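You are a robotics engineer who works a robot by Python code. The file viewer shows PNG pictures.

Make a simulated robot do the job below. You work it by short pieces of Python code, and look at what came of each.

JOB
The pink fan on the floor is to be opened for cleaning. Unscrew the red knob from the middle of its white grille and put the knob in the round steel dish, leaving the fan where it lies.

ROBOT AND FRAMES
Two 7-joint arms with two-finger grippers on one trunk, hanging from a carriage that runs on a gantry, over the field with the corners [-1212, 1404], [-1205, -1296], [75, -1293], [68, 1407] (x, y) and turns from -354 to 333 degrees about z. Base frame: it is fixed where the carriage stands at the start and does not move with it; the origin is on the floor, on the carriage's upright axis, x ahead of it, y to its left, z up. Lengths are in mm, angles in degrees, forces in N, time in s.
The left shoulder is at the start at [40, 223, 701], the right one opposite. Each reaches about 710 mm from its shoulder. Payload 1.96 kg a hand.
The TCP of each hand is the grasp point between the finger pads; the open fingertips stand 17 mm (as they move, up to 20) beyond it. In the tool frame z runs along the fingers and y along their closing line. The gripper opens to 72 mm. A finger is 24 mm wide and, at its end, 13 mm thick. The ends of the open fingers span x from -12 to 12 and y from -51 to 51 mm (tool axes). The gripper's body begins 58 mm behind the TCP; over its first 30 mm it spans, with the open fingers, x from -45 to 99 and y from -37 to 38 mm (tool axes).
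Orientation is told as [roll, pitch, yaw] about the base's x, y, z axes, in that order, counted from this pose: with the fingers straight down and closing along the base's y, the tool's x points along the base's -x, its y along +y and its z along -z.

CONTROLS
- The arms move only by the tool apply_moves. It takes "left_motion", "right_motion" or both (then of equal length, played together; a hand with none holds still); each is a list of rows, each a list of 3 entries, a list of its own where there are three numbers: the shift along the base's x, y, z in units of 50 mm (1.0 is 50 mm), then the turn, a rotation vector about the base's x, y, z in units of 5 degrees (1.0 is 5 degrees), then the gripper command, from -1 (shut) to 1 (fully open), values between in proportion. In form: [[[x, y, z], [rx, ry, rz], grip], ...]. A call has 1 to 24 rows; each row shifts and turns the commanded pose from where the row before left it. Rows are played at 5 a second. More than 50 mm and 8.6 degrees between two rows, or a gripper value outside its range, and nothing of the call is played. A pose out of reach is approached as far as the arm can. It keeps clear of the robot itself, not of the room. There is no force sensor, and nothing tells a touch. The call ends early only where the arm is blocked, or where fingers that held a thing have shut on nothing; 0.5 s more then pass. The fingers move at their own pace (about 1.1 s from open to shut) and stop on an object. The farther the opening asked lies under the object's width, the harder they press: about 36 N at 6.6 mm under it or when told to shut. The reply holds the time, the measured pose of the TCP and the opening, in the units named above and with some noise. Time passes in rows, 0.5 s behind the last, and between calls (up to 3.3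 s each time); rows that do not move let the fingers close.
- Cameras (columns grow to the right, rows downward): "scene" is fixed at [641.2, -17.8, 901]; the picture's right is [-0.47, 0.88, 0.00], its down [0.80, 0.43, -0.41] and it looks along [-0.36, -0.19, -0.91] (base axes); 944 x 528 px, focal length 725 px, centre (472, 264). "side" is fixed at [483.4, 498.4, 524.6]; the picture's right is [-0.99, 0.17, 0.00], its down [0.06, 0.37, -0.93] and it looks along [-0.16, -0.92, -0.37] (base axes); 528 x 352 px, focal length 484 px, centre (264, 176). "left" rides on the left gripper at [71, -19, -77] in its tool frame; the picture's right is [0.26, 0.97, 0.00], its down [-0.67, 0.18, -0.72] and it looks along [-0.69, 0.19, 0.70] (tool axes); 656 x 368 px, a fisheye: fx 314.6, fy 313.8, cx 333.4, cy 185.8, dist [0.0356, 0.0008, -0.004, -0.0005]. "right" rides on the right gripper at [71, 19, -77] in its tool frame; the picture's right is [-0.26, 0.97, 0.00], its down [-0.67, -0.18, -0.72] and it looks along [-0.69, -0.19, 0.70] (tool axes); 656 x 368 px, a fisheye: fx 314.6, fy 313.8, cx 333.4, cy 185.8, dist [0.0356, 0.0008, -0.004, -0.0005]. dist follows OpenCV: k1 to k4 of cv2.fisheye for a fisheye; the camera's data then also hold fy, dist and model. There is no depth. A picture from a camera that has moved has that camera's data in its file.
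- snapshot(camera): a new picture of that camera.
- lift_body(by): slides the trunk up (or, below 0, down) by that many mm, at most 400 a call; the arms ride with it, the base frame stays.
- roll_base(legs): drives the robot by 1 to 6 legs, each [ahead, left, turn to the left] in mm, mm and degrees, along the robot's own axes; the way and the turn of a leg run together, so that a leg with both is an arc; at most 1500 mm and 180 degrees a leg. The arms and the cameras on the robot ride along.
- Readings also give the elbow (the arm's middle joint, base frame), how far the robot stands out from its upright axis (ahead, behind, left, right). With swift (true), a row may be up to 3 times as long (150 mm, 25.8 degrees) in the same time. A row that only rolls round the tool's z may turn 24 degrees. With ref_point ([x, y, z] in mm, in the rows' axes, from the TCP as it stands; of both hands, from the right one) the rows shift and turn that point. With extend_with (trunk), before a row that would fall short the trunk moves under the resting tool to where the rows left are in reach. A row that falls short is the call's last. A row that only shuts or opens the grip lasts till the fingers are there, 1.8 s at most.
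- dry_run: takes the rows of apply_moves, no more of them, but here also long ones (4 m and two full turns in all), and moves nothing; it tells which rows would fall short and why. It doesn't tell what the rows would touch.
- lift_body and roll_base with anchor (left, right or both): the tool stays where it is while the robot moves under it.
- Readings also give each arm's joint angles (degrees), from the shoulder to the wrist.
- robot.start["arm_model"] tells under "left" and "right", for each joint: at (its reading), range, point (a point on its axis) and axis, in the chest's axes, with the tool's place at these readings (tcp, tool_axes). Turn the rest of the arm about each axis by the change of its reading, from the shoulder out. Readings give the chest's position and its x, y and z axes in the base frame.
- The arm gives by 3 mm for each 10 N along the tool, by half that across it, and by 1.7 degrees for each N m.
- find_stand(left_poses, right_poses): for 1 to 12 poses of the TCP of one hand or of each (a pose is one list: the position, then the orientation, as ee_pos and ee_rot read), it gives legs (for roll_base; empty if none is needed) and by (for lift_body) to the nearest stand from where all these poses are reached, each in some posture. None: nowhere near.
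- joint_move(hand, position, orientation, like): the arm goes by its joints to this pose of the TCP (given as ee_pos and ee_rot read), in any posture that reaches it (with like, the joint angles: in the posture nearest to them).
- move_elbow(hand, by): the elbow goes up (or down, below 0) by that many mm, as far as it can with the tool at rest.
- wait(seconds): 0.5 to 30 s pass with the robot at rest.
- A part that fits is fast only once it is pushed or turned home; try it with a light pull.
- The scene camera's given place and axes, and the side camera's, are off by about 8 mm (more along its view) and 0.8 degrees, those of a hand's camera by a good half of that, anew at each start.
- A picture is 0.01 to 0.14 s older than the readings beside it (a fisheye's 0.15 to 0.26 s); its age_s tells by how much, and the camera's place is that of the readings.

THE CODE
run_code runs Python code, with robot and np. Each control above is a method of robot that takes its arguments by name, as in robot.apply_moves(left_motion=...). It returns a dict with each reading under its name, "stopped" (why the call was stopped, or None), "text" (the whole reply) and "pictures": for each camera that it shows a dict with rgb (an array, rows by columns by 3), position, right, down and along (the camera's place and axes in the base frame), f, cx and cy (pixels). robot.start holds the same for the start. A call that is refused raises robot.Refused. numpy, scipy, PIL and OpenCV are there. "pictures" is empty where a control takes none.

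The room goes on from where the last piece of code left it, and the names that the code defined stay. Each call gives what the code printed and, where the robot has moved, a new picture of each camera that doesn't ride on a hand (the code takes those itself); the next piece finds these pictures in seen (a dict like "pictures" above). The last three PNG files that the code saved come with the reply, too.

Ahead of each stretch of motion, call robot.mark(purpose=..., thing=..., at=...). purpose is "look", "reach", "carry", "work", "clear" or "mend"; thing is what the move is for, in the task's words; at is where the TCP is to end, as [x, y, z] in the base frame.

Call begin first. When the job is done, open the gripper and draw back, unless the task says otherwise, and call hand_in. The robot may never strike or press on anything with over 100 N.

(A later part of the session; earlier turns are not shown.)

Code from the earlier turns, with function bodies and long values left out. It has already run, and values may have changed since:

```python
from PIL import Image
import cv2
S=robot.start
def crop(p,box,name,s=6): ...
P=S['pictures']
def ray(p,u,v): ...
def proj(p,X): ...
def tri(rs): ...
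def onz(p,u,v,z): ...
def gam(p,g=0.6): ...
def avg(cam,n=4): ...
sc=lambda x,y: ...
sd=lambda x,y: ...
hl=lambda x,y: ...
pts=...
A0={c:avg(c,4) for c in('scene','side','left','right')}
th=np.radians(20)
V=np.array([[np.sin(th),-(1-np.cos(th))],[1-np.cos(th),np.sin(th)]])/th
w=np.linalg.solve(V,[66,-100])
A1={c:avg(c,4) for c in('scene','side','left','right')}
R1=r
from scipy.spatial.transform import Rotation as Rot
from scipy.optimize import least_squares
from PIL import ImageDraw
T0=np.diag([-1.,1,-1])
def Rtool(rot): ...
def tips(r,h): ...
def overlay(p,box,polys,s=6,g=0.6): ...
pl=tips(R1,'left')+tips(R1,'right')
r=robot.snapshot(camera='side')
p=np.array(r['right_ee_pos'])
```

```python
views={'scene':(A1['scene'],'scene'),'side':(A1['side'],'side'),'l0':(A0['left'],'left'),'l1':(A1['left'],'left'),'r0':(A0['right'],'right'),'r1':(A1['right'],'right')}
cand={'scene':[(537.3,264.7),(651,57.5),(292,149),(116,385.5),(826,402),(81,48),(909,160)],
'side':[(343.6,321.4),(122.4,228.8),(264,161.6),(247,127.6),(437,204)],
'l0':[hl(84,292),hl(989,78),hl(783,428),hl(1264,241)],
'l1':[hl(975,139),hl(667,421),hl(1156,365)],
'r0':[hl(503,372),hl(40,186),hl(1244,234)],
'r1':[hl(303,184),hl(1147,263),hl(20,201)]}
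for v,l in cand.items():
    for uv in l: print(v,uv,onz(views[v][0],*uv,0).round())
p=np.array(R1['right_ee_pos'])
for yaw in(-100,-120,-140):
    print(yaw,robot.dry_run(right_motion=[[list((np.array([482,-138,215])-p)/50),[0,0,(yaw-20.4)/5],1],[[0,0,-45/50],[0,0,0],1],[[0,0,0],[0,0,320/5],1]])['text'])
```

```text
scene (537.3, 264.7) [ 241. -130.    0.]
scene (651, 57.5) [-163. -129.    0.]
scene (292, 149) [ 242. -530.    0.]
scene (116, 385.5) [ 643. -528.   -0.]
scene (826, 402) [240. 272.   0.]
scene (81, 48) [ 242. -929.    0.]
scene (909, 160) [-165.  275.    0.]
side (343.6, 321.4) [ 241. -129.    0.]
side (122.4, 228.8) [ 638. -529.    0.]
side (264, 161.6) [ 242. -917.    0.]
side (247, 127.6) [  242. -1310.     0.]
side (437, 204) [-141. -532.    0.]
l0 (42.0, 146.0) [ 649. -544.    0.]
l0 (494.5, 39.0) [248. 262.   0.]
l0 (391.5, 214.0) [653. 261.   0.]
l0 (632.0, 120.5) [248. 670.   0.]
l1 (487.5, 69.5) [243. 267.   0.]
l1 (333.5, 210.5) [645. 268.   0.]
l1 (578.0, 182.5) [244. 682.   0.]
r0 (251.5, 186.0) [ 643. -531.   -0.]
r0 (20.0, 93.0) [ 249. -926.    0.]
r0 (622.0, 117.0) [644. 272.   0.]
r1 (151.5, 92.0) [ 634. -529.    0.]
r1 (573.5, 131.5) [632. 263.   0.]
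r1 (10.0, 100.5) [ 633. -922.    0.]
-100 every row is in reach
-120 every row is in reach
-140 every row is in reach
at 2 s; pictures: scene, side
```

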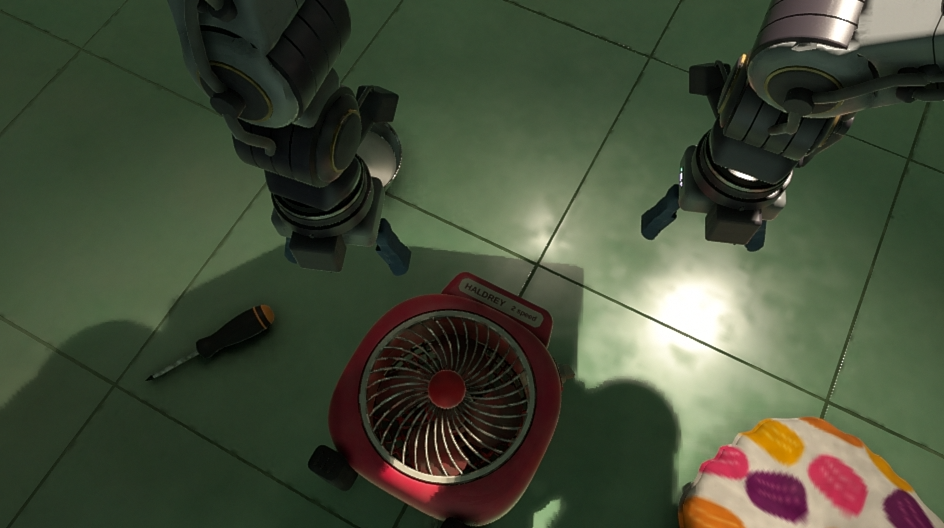

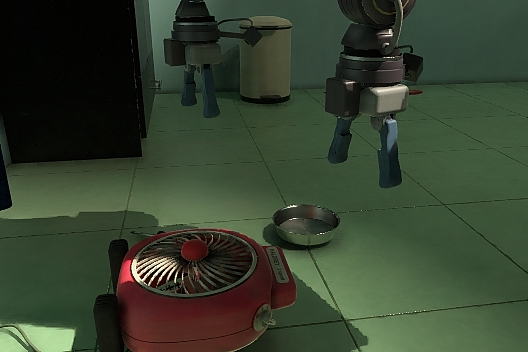

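```python
def corr(p,c):
    q=dict(p);M=np.stack([p['right'],p['down'],p['along']],1)
    q['position']=np.array(p['position'])+M@c[:3]
    M2=M@Rot.from_rotvec(np.radians(c[3:])).as_matrix()
    q['right'],q['down'],q['along']=M2.T
    return q
cams=['scene','side','left','right']
tile=[(v,uv,np.round((onz(views[v][0],*uv,0)[:2]-[241,-131])/400)) for v,l in cand.items() for uv in l]
free={'H':{'scene':sc(672,148),'side':sd(937,300),'l0':hl(258,148),'r0':hl(855,40)},
      'd':{'scene':sc(940,275),'side':sd(983,445),'l0':hl(396,167),'r0':hl(1010,17),'l1':hl(401,12)},
      'knob':{'scene':(447,389.2),'side':(194.7,250),'l1':(115,100.5),'r1':(437.5,45),'l0':(159.7,179)},
      'sdtip':{'scene':(146.5,380),'side':sd(230,211),'r0':hl(519,355),'r1':hl(328,163)}}
known=[]
for h,v,off in(('right','side',(1.6,-.4)),('left','side',(4.4,.4)),('right','scene',(4,2.7)),('left','scene',(12.5,1.7))):
    X=np.mean(tips(R1,h),(0,1));known.append((v,X,proj(views[v][0],X)[0]+off,1.2))
def BA():
    hv=[v for v in views if views[v][1] in('left','right')];fk=list(free)
    x0=np.r_[np.zeros(24+6*len(hv)),241,-131,0,400,np.concatenate([tri([ray(views[v][0],*uv) for v,uv in free[k].items()])[0] for k in fk])]
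    n=24+6*len(hv)
    def unpack(x):
        V={}
        for v,(p,c) in views.items():
            cc=x[6*cams.index(c):][:6].copy()
            if v in hv: cc+=x[24+6*hv.index(v):][:6]
            V[v]=corr(p,cc)
        return V
    def f(x):
        V=unpack(x);res=[x[:24]/np.r_[[4,4,7,.5,.5,.5]*2,[2.3,2.3,4,.3,.3,.3]*2],x[24:n]/np.array([1,1,.7,.12,.12,.12]*len(hv))]
        gx,gy,ga,gp=x[n:n+4];c,s=np.cos(np.radians(ga)),np.sin(np.radians(ga))
        for v,uv,ij in tile:
            X=[gx+gp*(c*ij[0]-s*ij[1]),gy+gp*(s*ij[0]+c*ij[1]),0];res.append((proj(V[v],X)[0]-uv)/0.8)
        for i,k in enumerate(fk):
            for v,uv in free[k].items(): res.append((proj(V[v],x[n+4+3*i:][:3])[0]-uv)/0.8)
        for v,X,uv,sg in known: res.append((proj(V[v],X)[0]-uv)/sg)
        return np.concatenate(res)
    s=least_squares(f,x0,loss='soft_l1')
    sd_=np.sqrt(np.diag(np.linalg.inv(s.jac.T@s.jac)))
    print('rms',np.sqrt(np.mean(s.fun**2)),'grid',s.x[n:n+4].round(2));print(s.x[:24].reshape(4,6).round(2))
    for i,k in enumerate(fk): print(k,s.x[n+4+3*i:][:3].round(1),sd_[n+4+3*i:][:3].round(1))
    return unpack(s.x),{c:s.x[6*i:6*i+6] for i,c in enumerate(cams)}
Vc,CC=BA()
print('dish',tri([ray(Vc['scene'],348.6,158),ray(Vc['side'],85+1107/5,190+148/5)]),onz(Vc['scene'],351.6,166,2))
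# ring fit: darkest line just outside the white ring
from scipy.ndimage import map_coordinates,gaussian_filter
def circ(c,r,n=72,tilt=(0,0)):
    a=np.linspace(0,2*np.pi,n,endpoint=False)
    return np.array(c)+np.stack([r*np.cos(a),r*np.sin(a),0*a],1)@Rot.from_rotvec(np.radians([*tilt,0])).as_matrix().T
ims=[overlay(Vc[v],b,[circ([481,-137,150],91),circ([481,-137,153],19.5),circ([481,-137,166],17)],s) for v,b,s in(('scene',(345,295,550,500),4),('side',(115,215,275,315),8),('l1',(40,0,220,175),5))]
for im,n_ in zip(ims,'abc'): im.save(n_+'.png')
```

```text
rms 0.9165781330779935 grid [ 2.4349e+02 -1.3930e+02  1.8000e-01  3.9598e+02]
[[-1.070e+00 -3.490e+00  1.452e+01 -8.000e-02 -4.600e-01 -1.000e-02]
 [-1.820e+00  1.010e+00  7.020e+00  1.800e-01 -1.400e-01 -1.100e-01]
 [-2.500e-01 -5.580e+00  3.860e+00  1.900e-01 -3.000e-02 -3.300e-01]
 [ 1.310e+00  6.900e-01  2.300e+00 -4.000e-02 -3.900e-01 -1.700e-01]]
H [ 359.  -183.   120.5] [1.2 1.2 1.5]
d [357.7 -97.5 120.4] [1.1 1.  1.4]
knob [ 481.5 -139.9  156.5] [1.1 1.1 1.3]
sdtip [ 617.7 -500.6    6.8] [1.9 2.2 2.2]
dish (array([ 235.01584394, -436.64321812,   37.75690819]), [np.float64(2.1967137302246833), np.float64(2.196713730224817)]) [ 230.17729283 -442.65458389    2.        ]
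at 2 s; pictures: a.png, b.png, c.png
```

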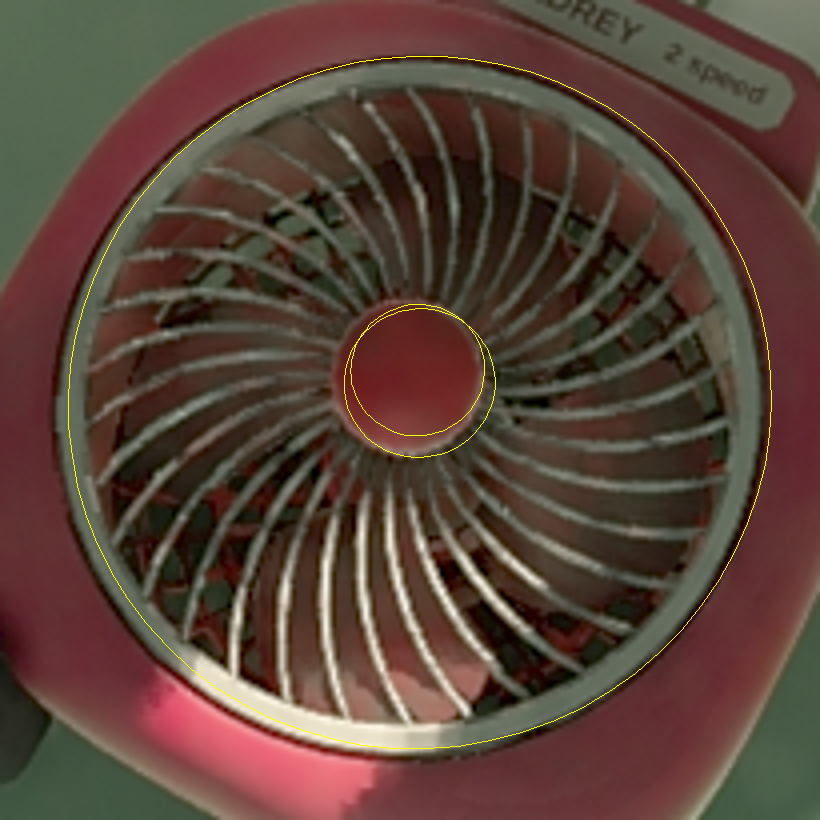

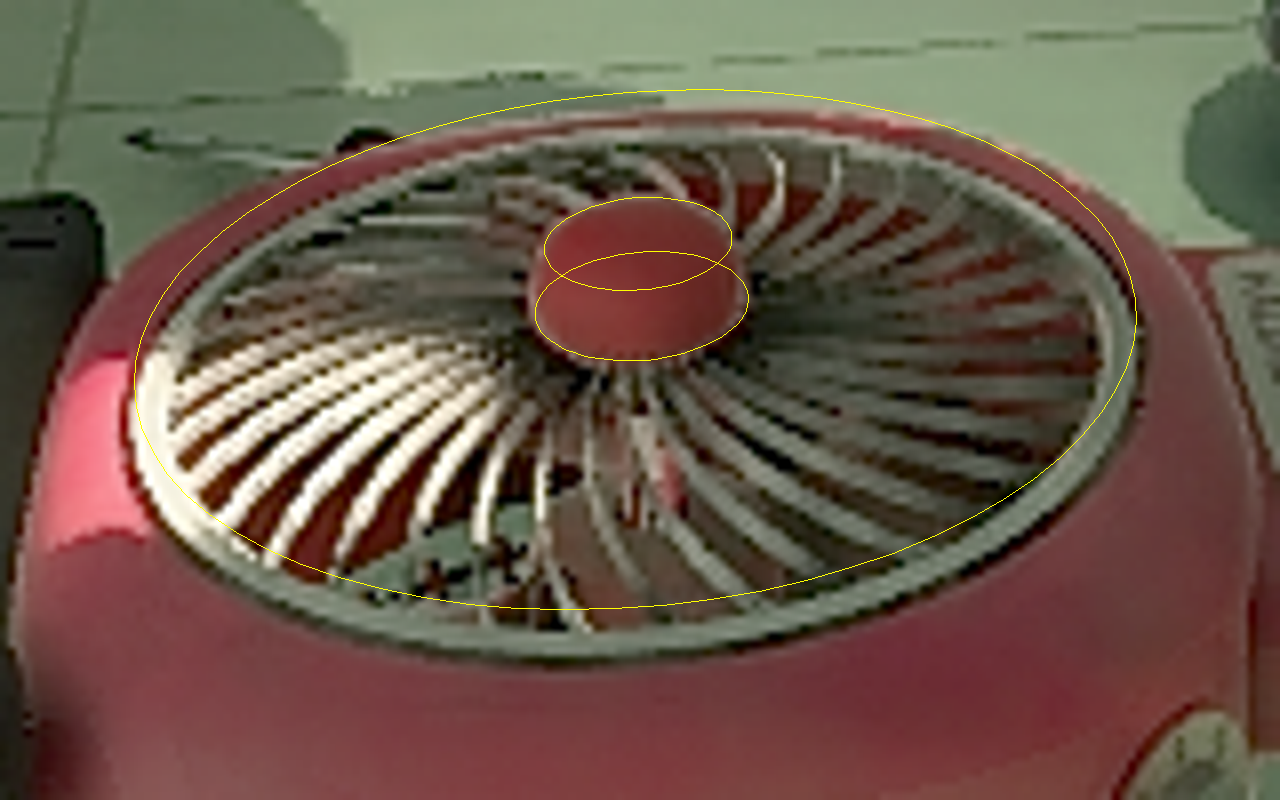

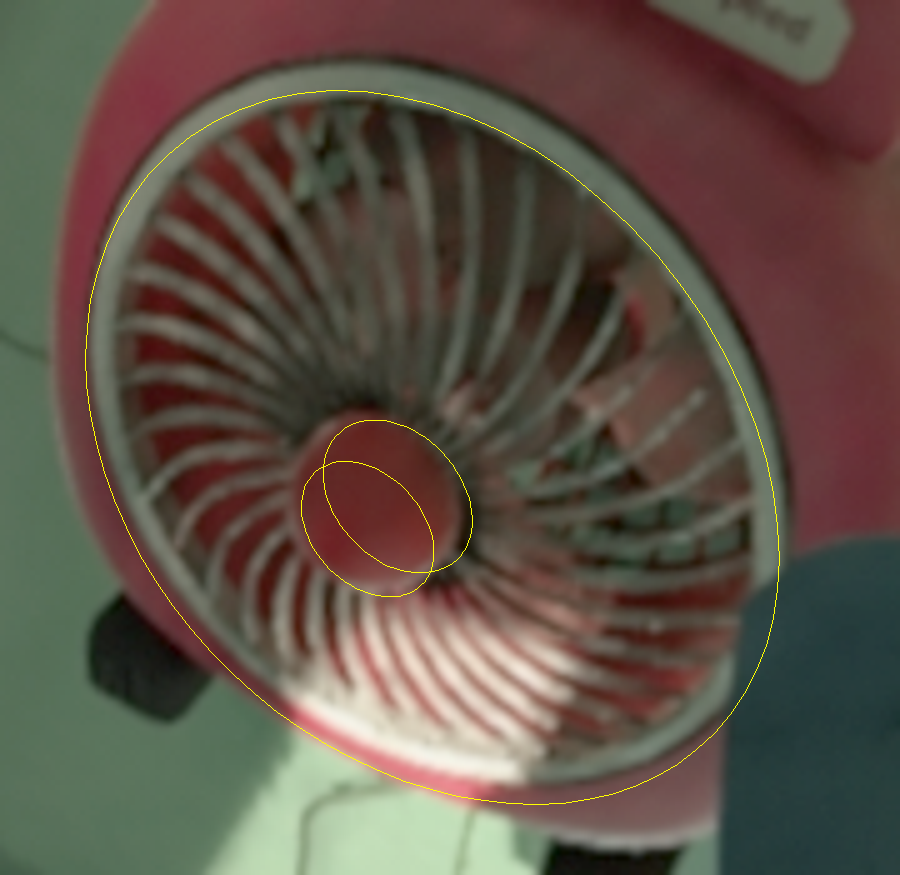

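```python
def ringpts(p,c,r,tilt=(0,0),span=4):
    g=gaussian_filter(p['rgb'].astype(float),(0.5,0.5,0))
    rs=np.arange(r-span,r+span+.01,.2);n=90
    U=np.stack([proj(p,circ(c,q,n,tilt)) for q in rs],1)
    out=[]
    for u in U:
        if u.min()<2 or u[:,0].max()>g.shape[1]-2 or u[:,1].max()>g.shape[0]-2: continue
        G=map_coordinates(g[...,1],[u[:,1]-.5,u[:,0]-.5],order=3,prefilter=False);R_=map_coordinates(g[...,0],[u[:,1]-.5,u[:,0]-.5],order=1)
        i=np.argmin(np.gradient(G))
        if 1<i<len(rs)-2 and R_[-1]>1.5*G[-1]: out.append(u[i])
    return np.array(out)
x=np.array([481.5,-140,141,90,0,0.])
for it in range(2):
    obs={v:ringpts(Vc[v],x[:3],x[3],x[4:]) for v in Vc}
    rays=[ray(Vc[v],*uv) for v in obs for uv in obs[v]];O=np.array([a for a,b in rays]);D=np.array([b for a,b in rays])
    def f(x):
        n=Rot.from_rotvec(np.radians([*x[4:],0])).apply([0,0,1]);t=((x[:3]-O)@n)/(D@n)
        return np.linalg.norm(O+D*t[:,None]-x[:3],axis=1)-x[3]
    s=least_squares(f,x,loss='soft_l1',f_scale=.5);x=s.x;print(x.round(2),np.std(s.fun),{v:len(o) for v,o in obs.items()})
RING=x
p=np.array(R1['right_ee_pos'])
for yaw in(-150,-160,-170,-180,190,200,210,220):
    print(yaw,robot.dry_run(right_motion=[[list((np.array([481.5,-140,215])-p)/50),[0,0,(-120-20.4)/5],1],[[0,0,-45/50],[0,0,0],1],[[0,0,0],[0,0,(yaw+120)/5],1]])['text'])
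```

```text
[ 4.8158e+02 -1.4030e+02  1.4036e+02  9.1710e+01  1.2000e-01 -2.0000e-02] 0.5814783723675712 {'scene': 90, 'side': 49, 'l0': 23, 'l1': 14, 'r0': 69, 'r1': 50}
[ 4.8159e+02 -1.4026e+02  1.4056e+02  9.1780e+01 -8.0000e-02 -3.7000e-01] 0.7588097772298212 {'scene': 90, 'side': 64, 'l0': 46, 'l1': 65, 'r0': 77, 'r1': 50}
-150 every row is in reach
-160 every row is in reach
-170 every row is in reach
-180 every row is in reach
190 every row is in reach
200 every row is in reach
210 every row is in reach
220 every row is in reach
at 2 s; pictures: scene, side
```

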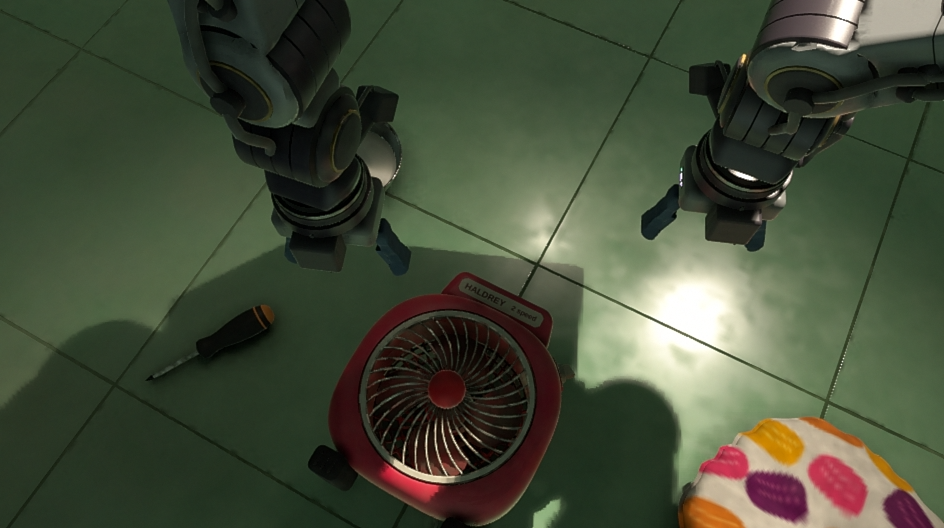

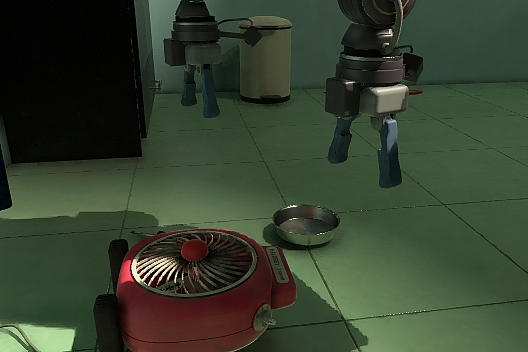

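```python
cmd={'p':np.array(R1['right_ee_pos'],float),'yaw':20.5}
def rows_to(p,yaw,n,g,g0=None,ease=True):
    t=np.linspace(0,1,n+1);s=t*t*(3-2*t)*.6+.4*t if ease else t
    d=np.array(p,float)-cmd['p'];dy=yaw-cmd['yaw'];g0=g if g0 is None else g0
    rows=[[[float(q) for q in d*(s[i+1]-s[i])/50],[0,0,float(dy/n/5)],float(g0+(g-g0)*t[i+1])] for i in range(n)]
    cmd['p']=np.array(p,float);cmd['yaw']=yaw
    return rows
def show(r):
    print('t',r['time'],'stop',r['stopped'],'pos',r['right_ee_pos'],'rot',r['right_ee_rot'],'w',r['right_width'],'q',r['right_joint angles'],'chest',r['chest position'])
robot.mark(purpose='reach',thing='red knob',at=[481.5,-140,171])
r=robot.apply_moves(right_motion=rows_to([481.5,-140,208],-105,15,1));print(r['text']);R2=r
A2={c:avg(c,4) for c in('scene','side','left','right')}
V2={c:corr(A2[c],CC[c]) for c in A2}
K=[circ([481.5,-140,151],19.5),circ([481.5,-140,164],16)]
overlay(V2['right'],(0,0,656,368),K+tips(r,'right'),2).save('a.png')
overlay(V2['side'],(125,170,265,290),K+tips(r,'right'),8).save('b.png')
overlay(V2['left'],(0,40,200,240),K+tips(r,'right'),5).save('c.png')
```

```text
time: 5.2
left_ee_pos: [294.7, 14.4, 344.1]
left_ee_rot: [0.1, 0.0, 20.6]
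left_width: 72.1
left_joint angles: [92.0, -1.6, 58.0, 108.0, 58.7, 7.5, 16.9]
left_elbow: [280.6, 186.9, 695.6]
right_ee_pos: [483.4, -141.0, 208.2]
right_ee_rot: [-0.1, 0.0, -104.9]
right_width: 71.7
right_joint angles: [76.8, 13.0, 36.3, 68.7, 32.4, -5.2, 100.6]
right_elbow: [423.4, -246.4, 618.8]
right joints allow a turn about the tool's z of: [140.0, -330.0]
trunk travel left (down, up): [-24.0, 816.0]
robot x, y, heading: [65.7, -99.7, 20.7]
stands out: [460.0, 94.0, 284.0, 337.0]
chest position: [65.9, -97.6, 700.8]
chest axes: [[0.9365, 0.3506, 0.0], [-0.3506, 0.9365, 0.0001], [0.0, -0.0001, 1.0]]
at 5 s; pictures: scene, side, a.png, b.png, c.png
```

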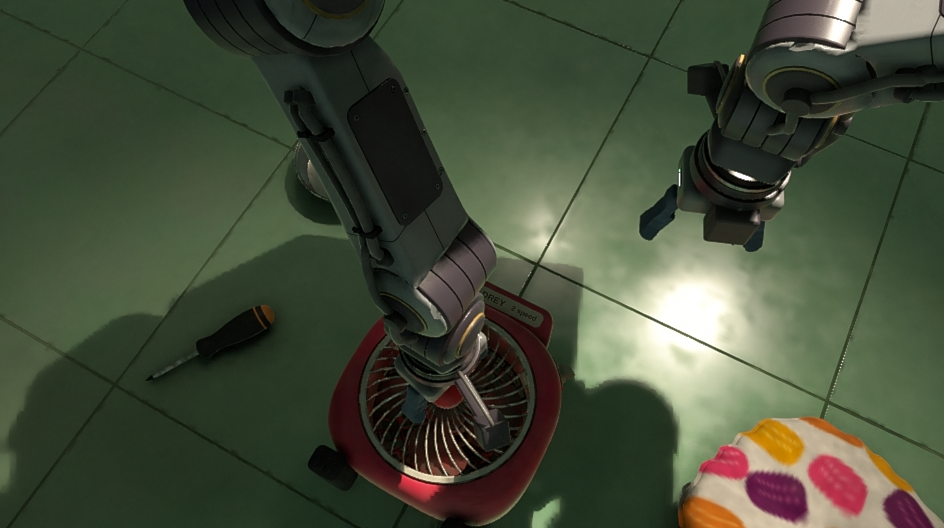

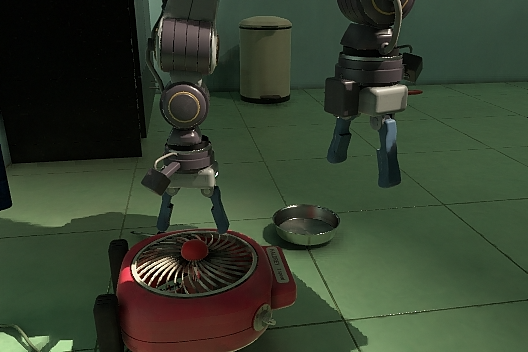

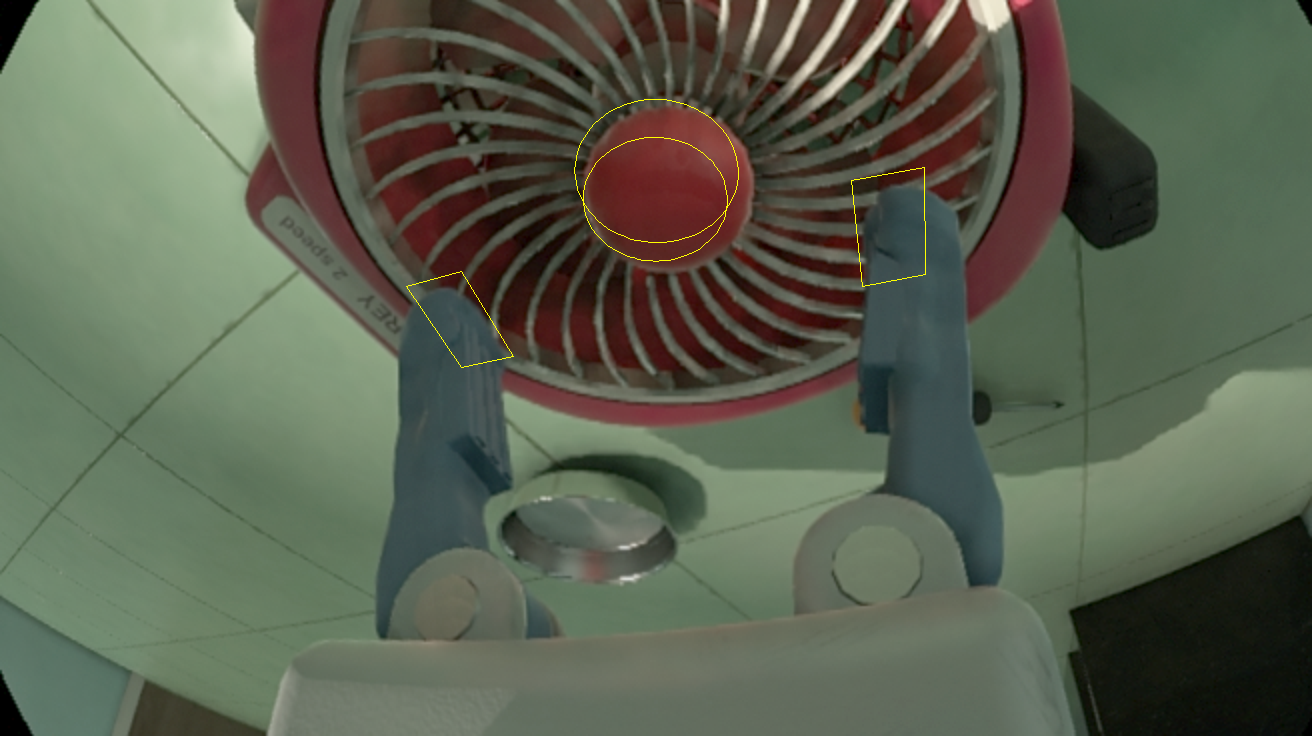

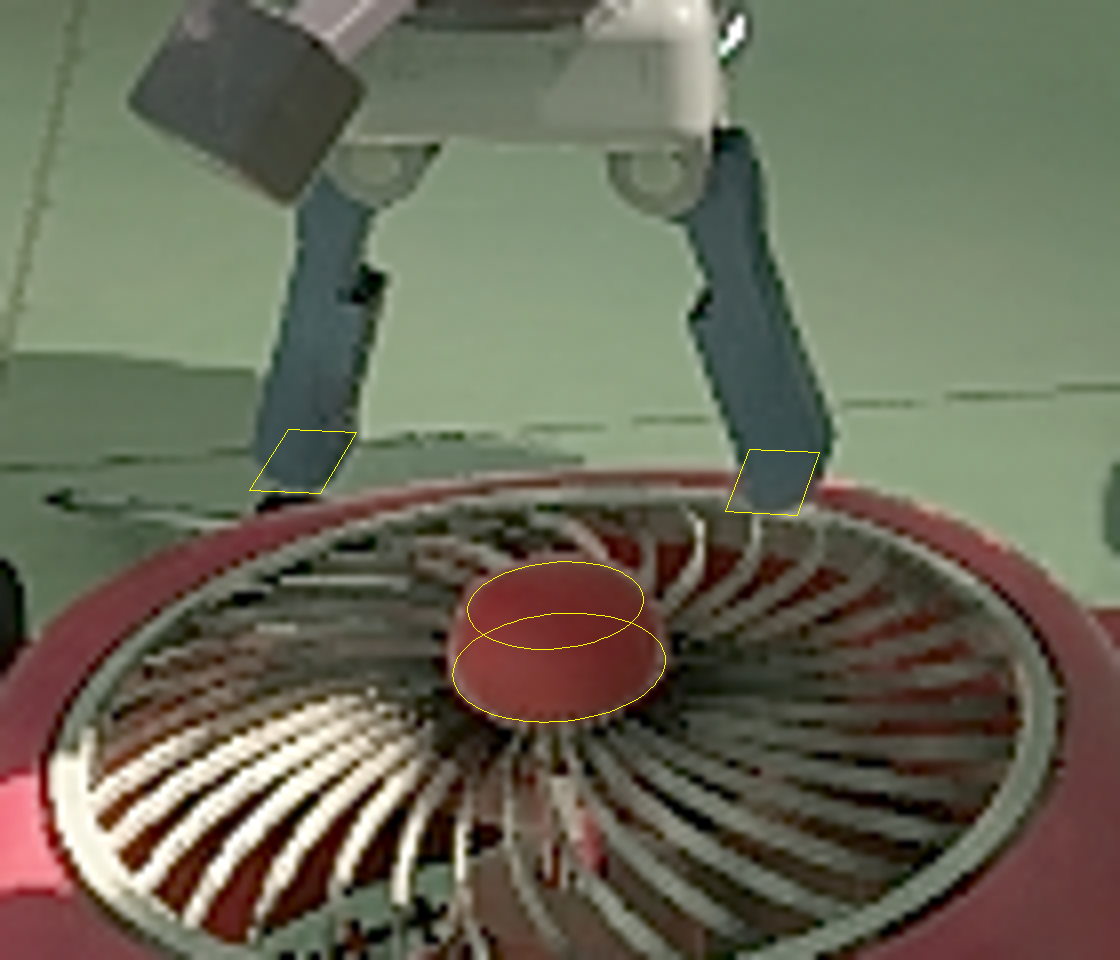

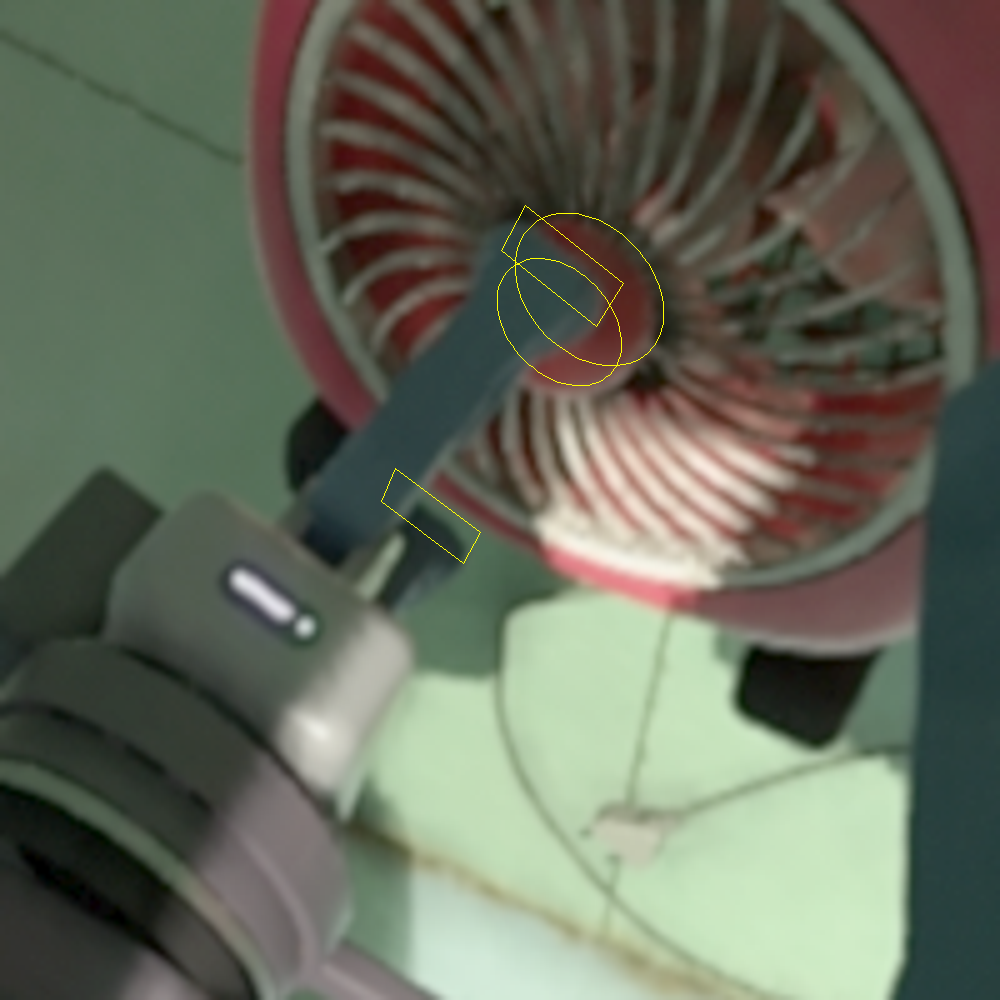

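```python
views['r2']=(A2['right'],'right');views['l2']=(A2['left'],'left')
for uv in (hl(123,434),hl(1085,411)):
    X=onz(A2['right'],*uv,0);print(X);tile.append(('r2',uv,np.round((X[:2]-[241,-131])/400)))
free['knob']['r2']=hl(669,188);free['d']['r2']=hl(288,222);free['sdtip']['r2']=hl(1063,405)
free['dishrim']={'scene':(348.6,158),'side':sd(1107,148),'r2':hl(588,539)}
free['dishc']={'scene':(351.6,166),'r2':hl(586,513)}
X=np.mean(tips(R2,'right'),(0,1));known.append(('side',X,proj(V2['side'],X)[0]+[.9,-.3],.7))
known.append(('r2',X,proj(V2['right'],X)[0]+[5,2],3))
Vc,CC=BA()
def tcp_from_cam(p):
    M=np.stack([p['right'],p['down'],p['along']],1)
    return np.array(p['position'])+M@TC
p0=S['pictures']['right'];TC=np.stack([p0['right'],p0['down'],p0['along']],1).T@(T0@-np.array([71,19,-77.]))
print('tcp',tcp_from_cam(A2['right']),tcp_from_cam(A1['right']),tcp_from_cam(A0['right']))
crop(gam(A2['right']),(270,30,400,160),'a.png',8)
crop(gam(A2['right']),(230,215,360,305),'b.png',8)
```

```text
[-137.59737747 -138.60722861    0.        ]
[ 643.52472269 -542.96870992    0.        ]
rms 0.9052393244775528 grid [ 2.4319e+02 -1.3960e+02  1.7000e-01  3.9632e+02]
[[-1.450e+00 -2.740e+00  1.392e+01 -1.000e-02 -4.400e-01  3.000e-02]
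 [-2.660e+00  1.380e+00  6.040e+00  2.000e-01 -1.000e-01 -8.000e-02]
 [-2.300e-01 -5.880e+00  3.400e+00  1.600e-01 -4.000e-02 -3.100e-01]
 [-3.000e-01  5.300e-01  1.790e+00  1.000e-02 -2.800e-01 -2.500e-01]]
H [ 358.8 -183.6  120. ] [0.9 1.1 1.4]
d [357.4 -97.9 120.3] [0.9 0.8 1. ]
knob [ 482.2 -140.6  155.5] [0.7 0.8 1.1]
sdtip [ 617.4 -501.     7.9] [1.6 1.9 1.9]
dishrim [ 235.1 -437.5   36.3] [2.3 2.7 2.9]
dishc [ 231.7 -439.4    8.7] [2.7 3.2 3.6]
tcp [ 483.84524755 -141.23161954  209.87227051] [ 460.07123572 -238.08432883  359.52915994] [ 323.71243894 -270.98227767  361.20085388]
at 5 s; pictures: a.png, b.png
```

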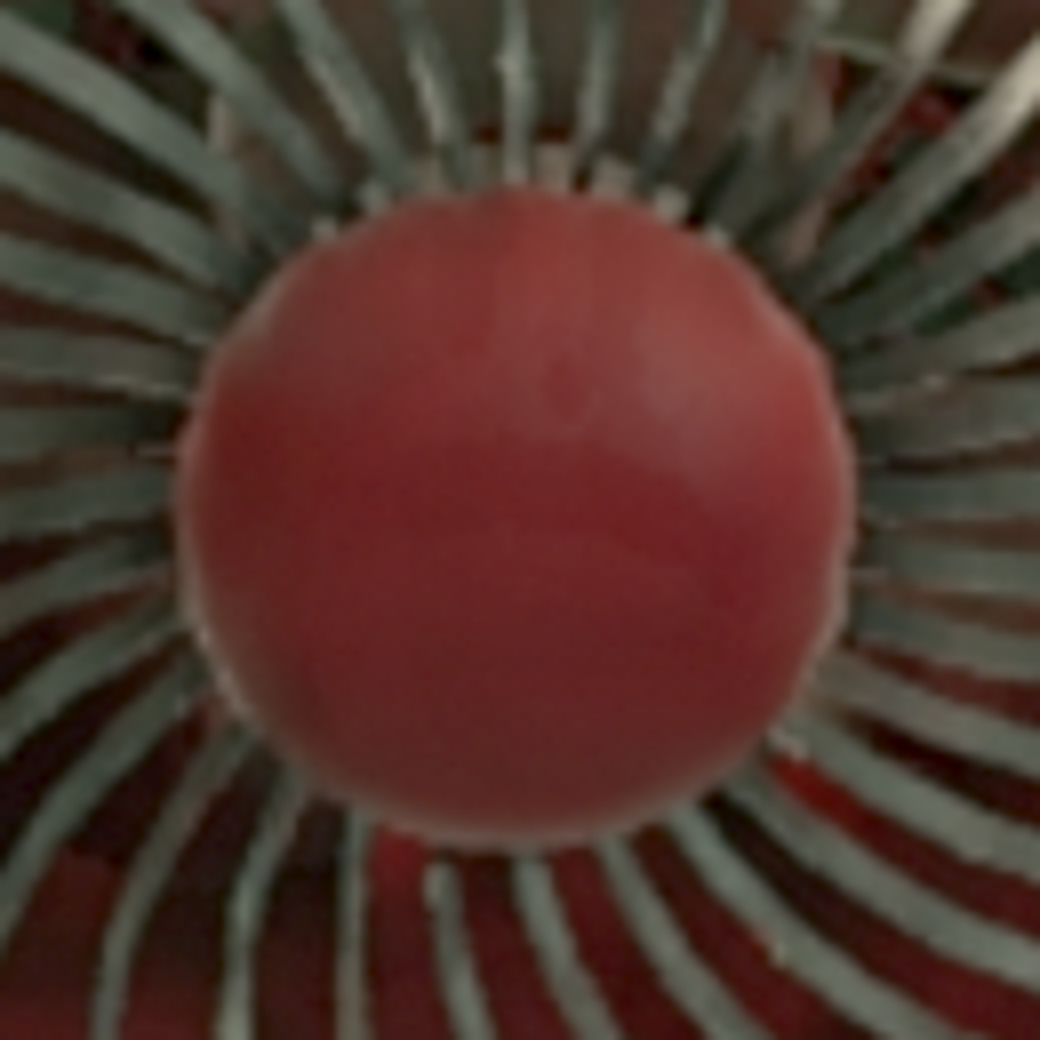

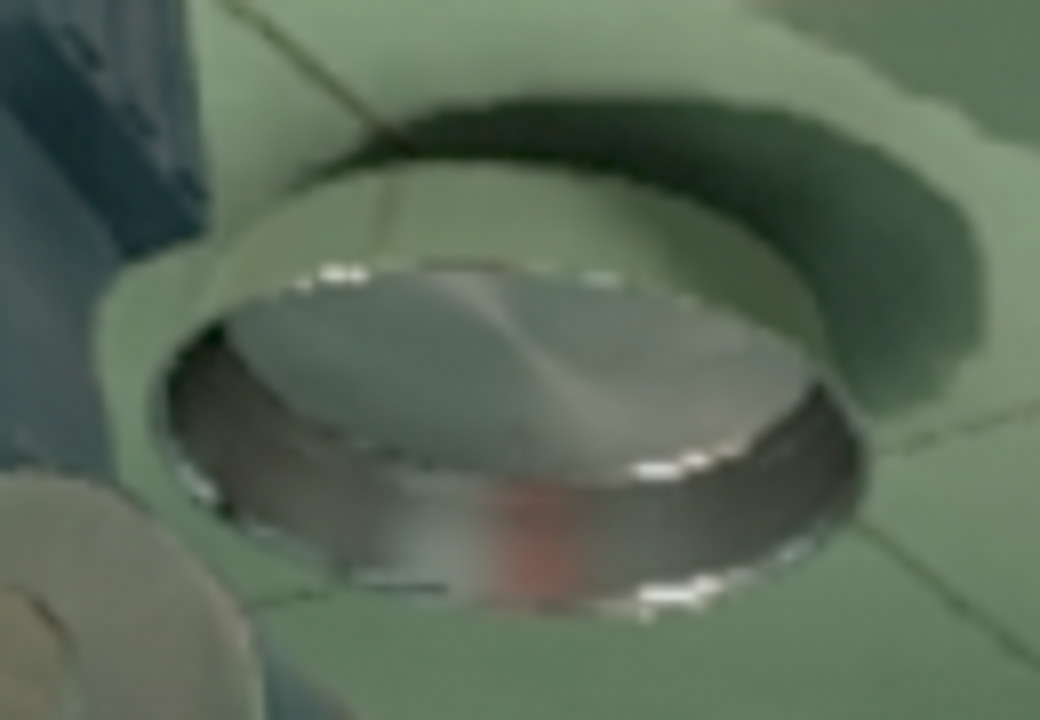

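```python
cmd['p']=np.array([483.5,-141.1,208.6])
KX=[482.2,-140.6]
robot.mark(purpose='reach',thing='red knob',at=[*KX,171])
r=robot.apply_moves(right_motion=rows_to([*KX,171],-160,7,.45,1));show(r);R3=r
def look(r,n=2):
    A={c:avg(c,n) for c in('scene','side','left','right')}
    V={c:corr(A[c],CC[c]) for c in A}
    print('tcp(cam)',tcp_from_cam(A['right']).round(1))
    K=[circ([*KX,150],19.5),circ([*KX,163],16)]
    overlay(V['right'],(130,60,530,368),K,3).save('a.png')
    overlay(V['side'],(125,185,265,290),[],8).save('b.png')
    overlay(V['left'],(20,10,210,190),[],5).save('c.png')
    return A
A3=look(r)
```

```text
t 7.0 stop None pos [482.5, -141.1, 171.5] rot [-0.2, -0.2, -160.3] w 52.0 q [63.1, 13.7, 52.7, 52.5, 40.2, -2.2, 139.5] chest [65.9, -97.7, 700.8]
tcp(cam) [ 482.1 -141.4  171.1]
at 7 s; pictures: scene, side, a.png, b.png, c.png
```

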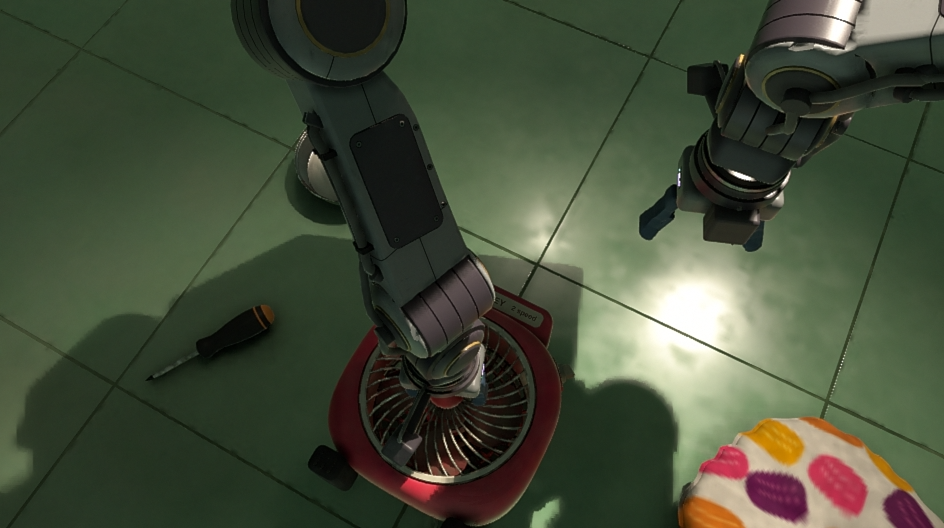

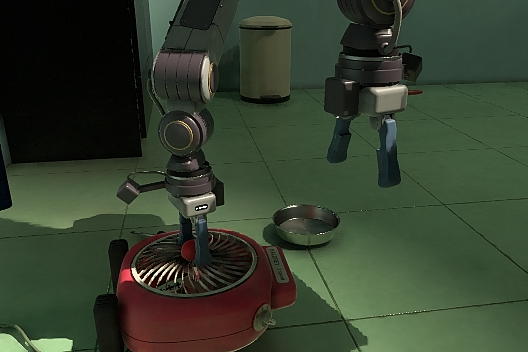

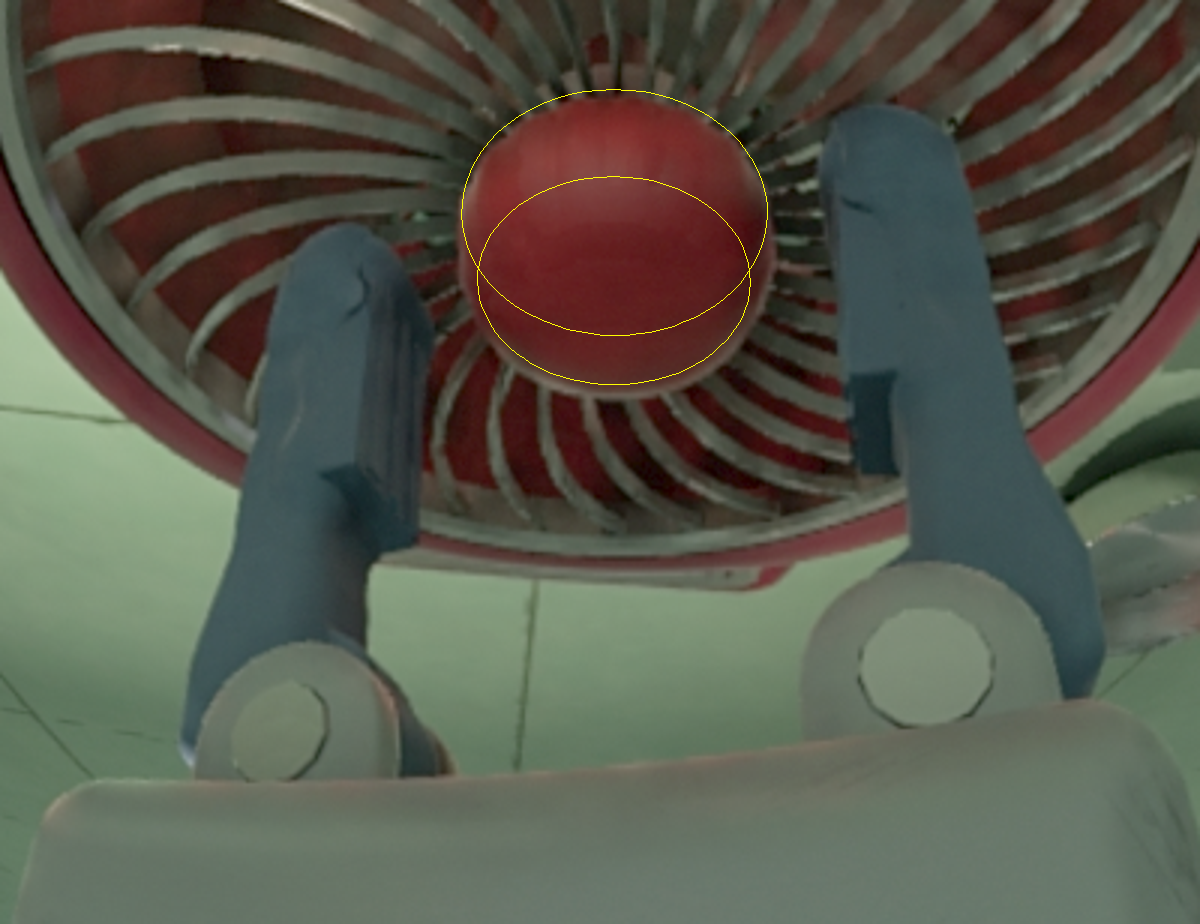

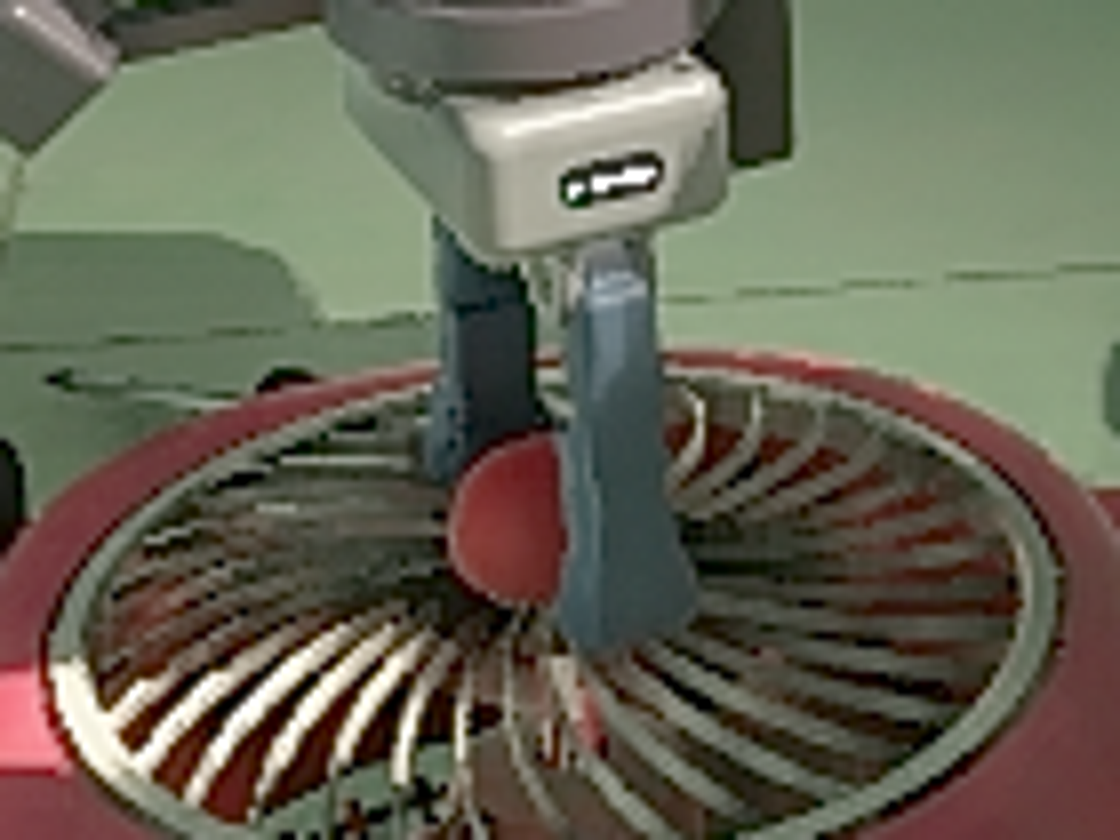

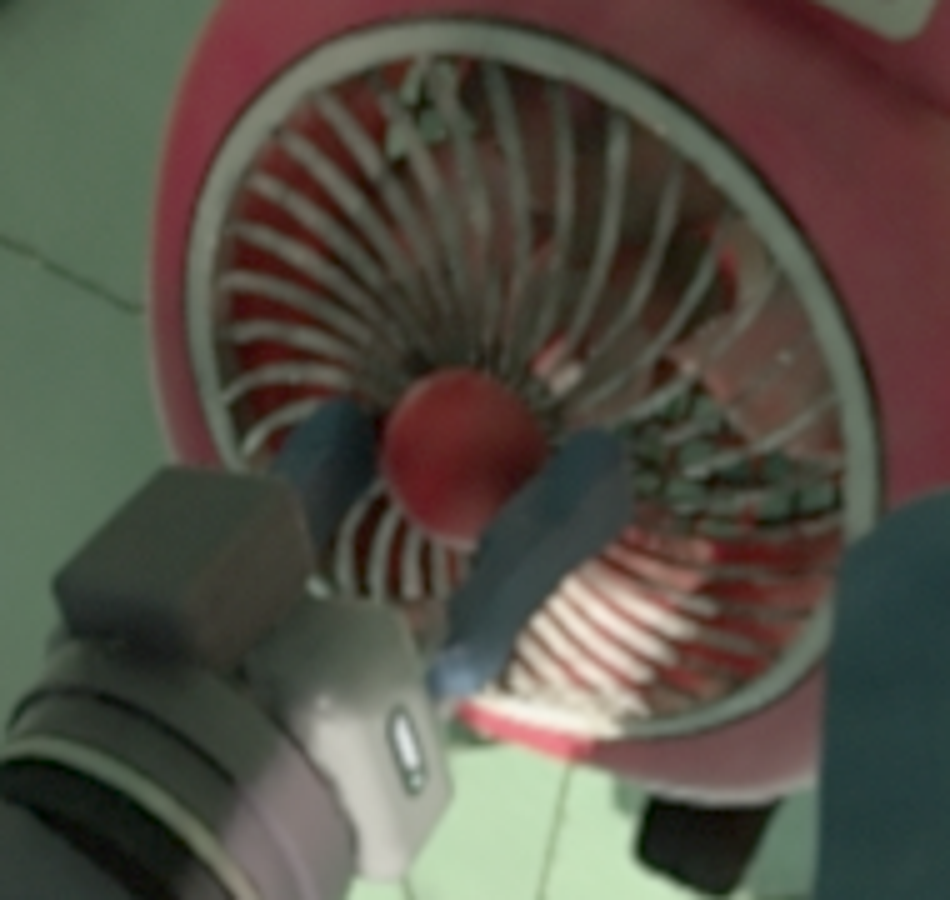

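```python
def fanmove(p,ref=None):
    ref=ref or A3['scene']
    a=cv2.cvtColor(gam(ref),cv2.COLOR_RGB2GRAY);b=cv2.cvtColor(gam(p),cv2.COLOR_RGB2GRAY);out={}
    for k,(u,v) in {'label':(532,317),'foot':(322,462),'switch':(562,372)}.items():
        t=a[v-14:v+14,u-14:u+14];m=cv2.matchTemplate(b[v-50:v+50,u-50:u+50],t,cv2.TM_CCOEFF_NORMED)
        _,mx,_,l=cv2.minMaxLoc(m);out[k]=(l[0]-36,l[1]-36,round(mx,2))
    return out
robot.mark(purpose='work',thing='red knob',at=[*KX,170.4])
rows=rows_to([*KX,170.4],-160,1,-1)+[[[0,0,0],[0,0,0],-1]]*2+rows_to([*KX,170.4],-148,2,-1)
r=robot.apply_moves(right_motion=rows);show(r)
A4=look(r);print(fanmove(A4['scene']))
```

```text
t 9.1 stop None pos [482.7, -140.7, 172.5] rot [0.0, -0.1, -148.2] w 39.1 q [64.5, 12.8, 48.7, 53.4, 38.1, -3.6, 130.6] chest [66.3, -97.9, 700.7]
tcp(cam) [ 484.9 -140.   172. ]
{'label': (-6, -4, 0.94), 'foot': (4, 9, 0.93), 'switch': (-1, -2, 0.91)}
at 9 s; pictures: scene, side, a.png, b.png, c.png
```

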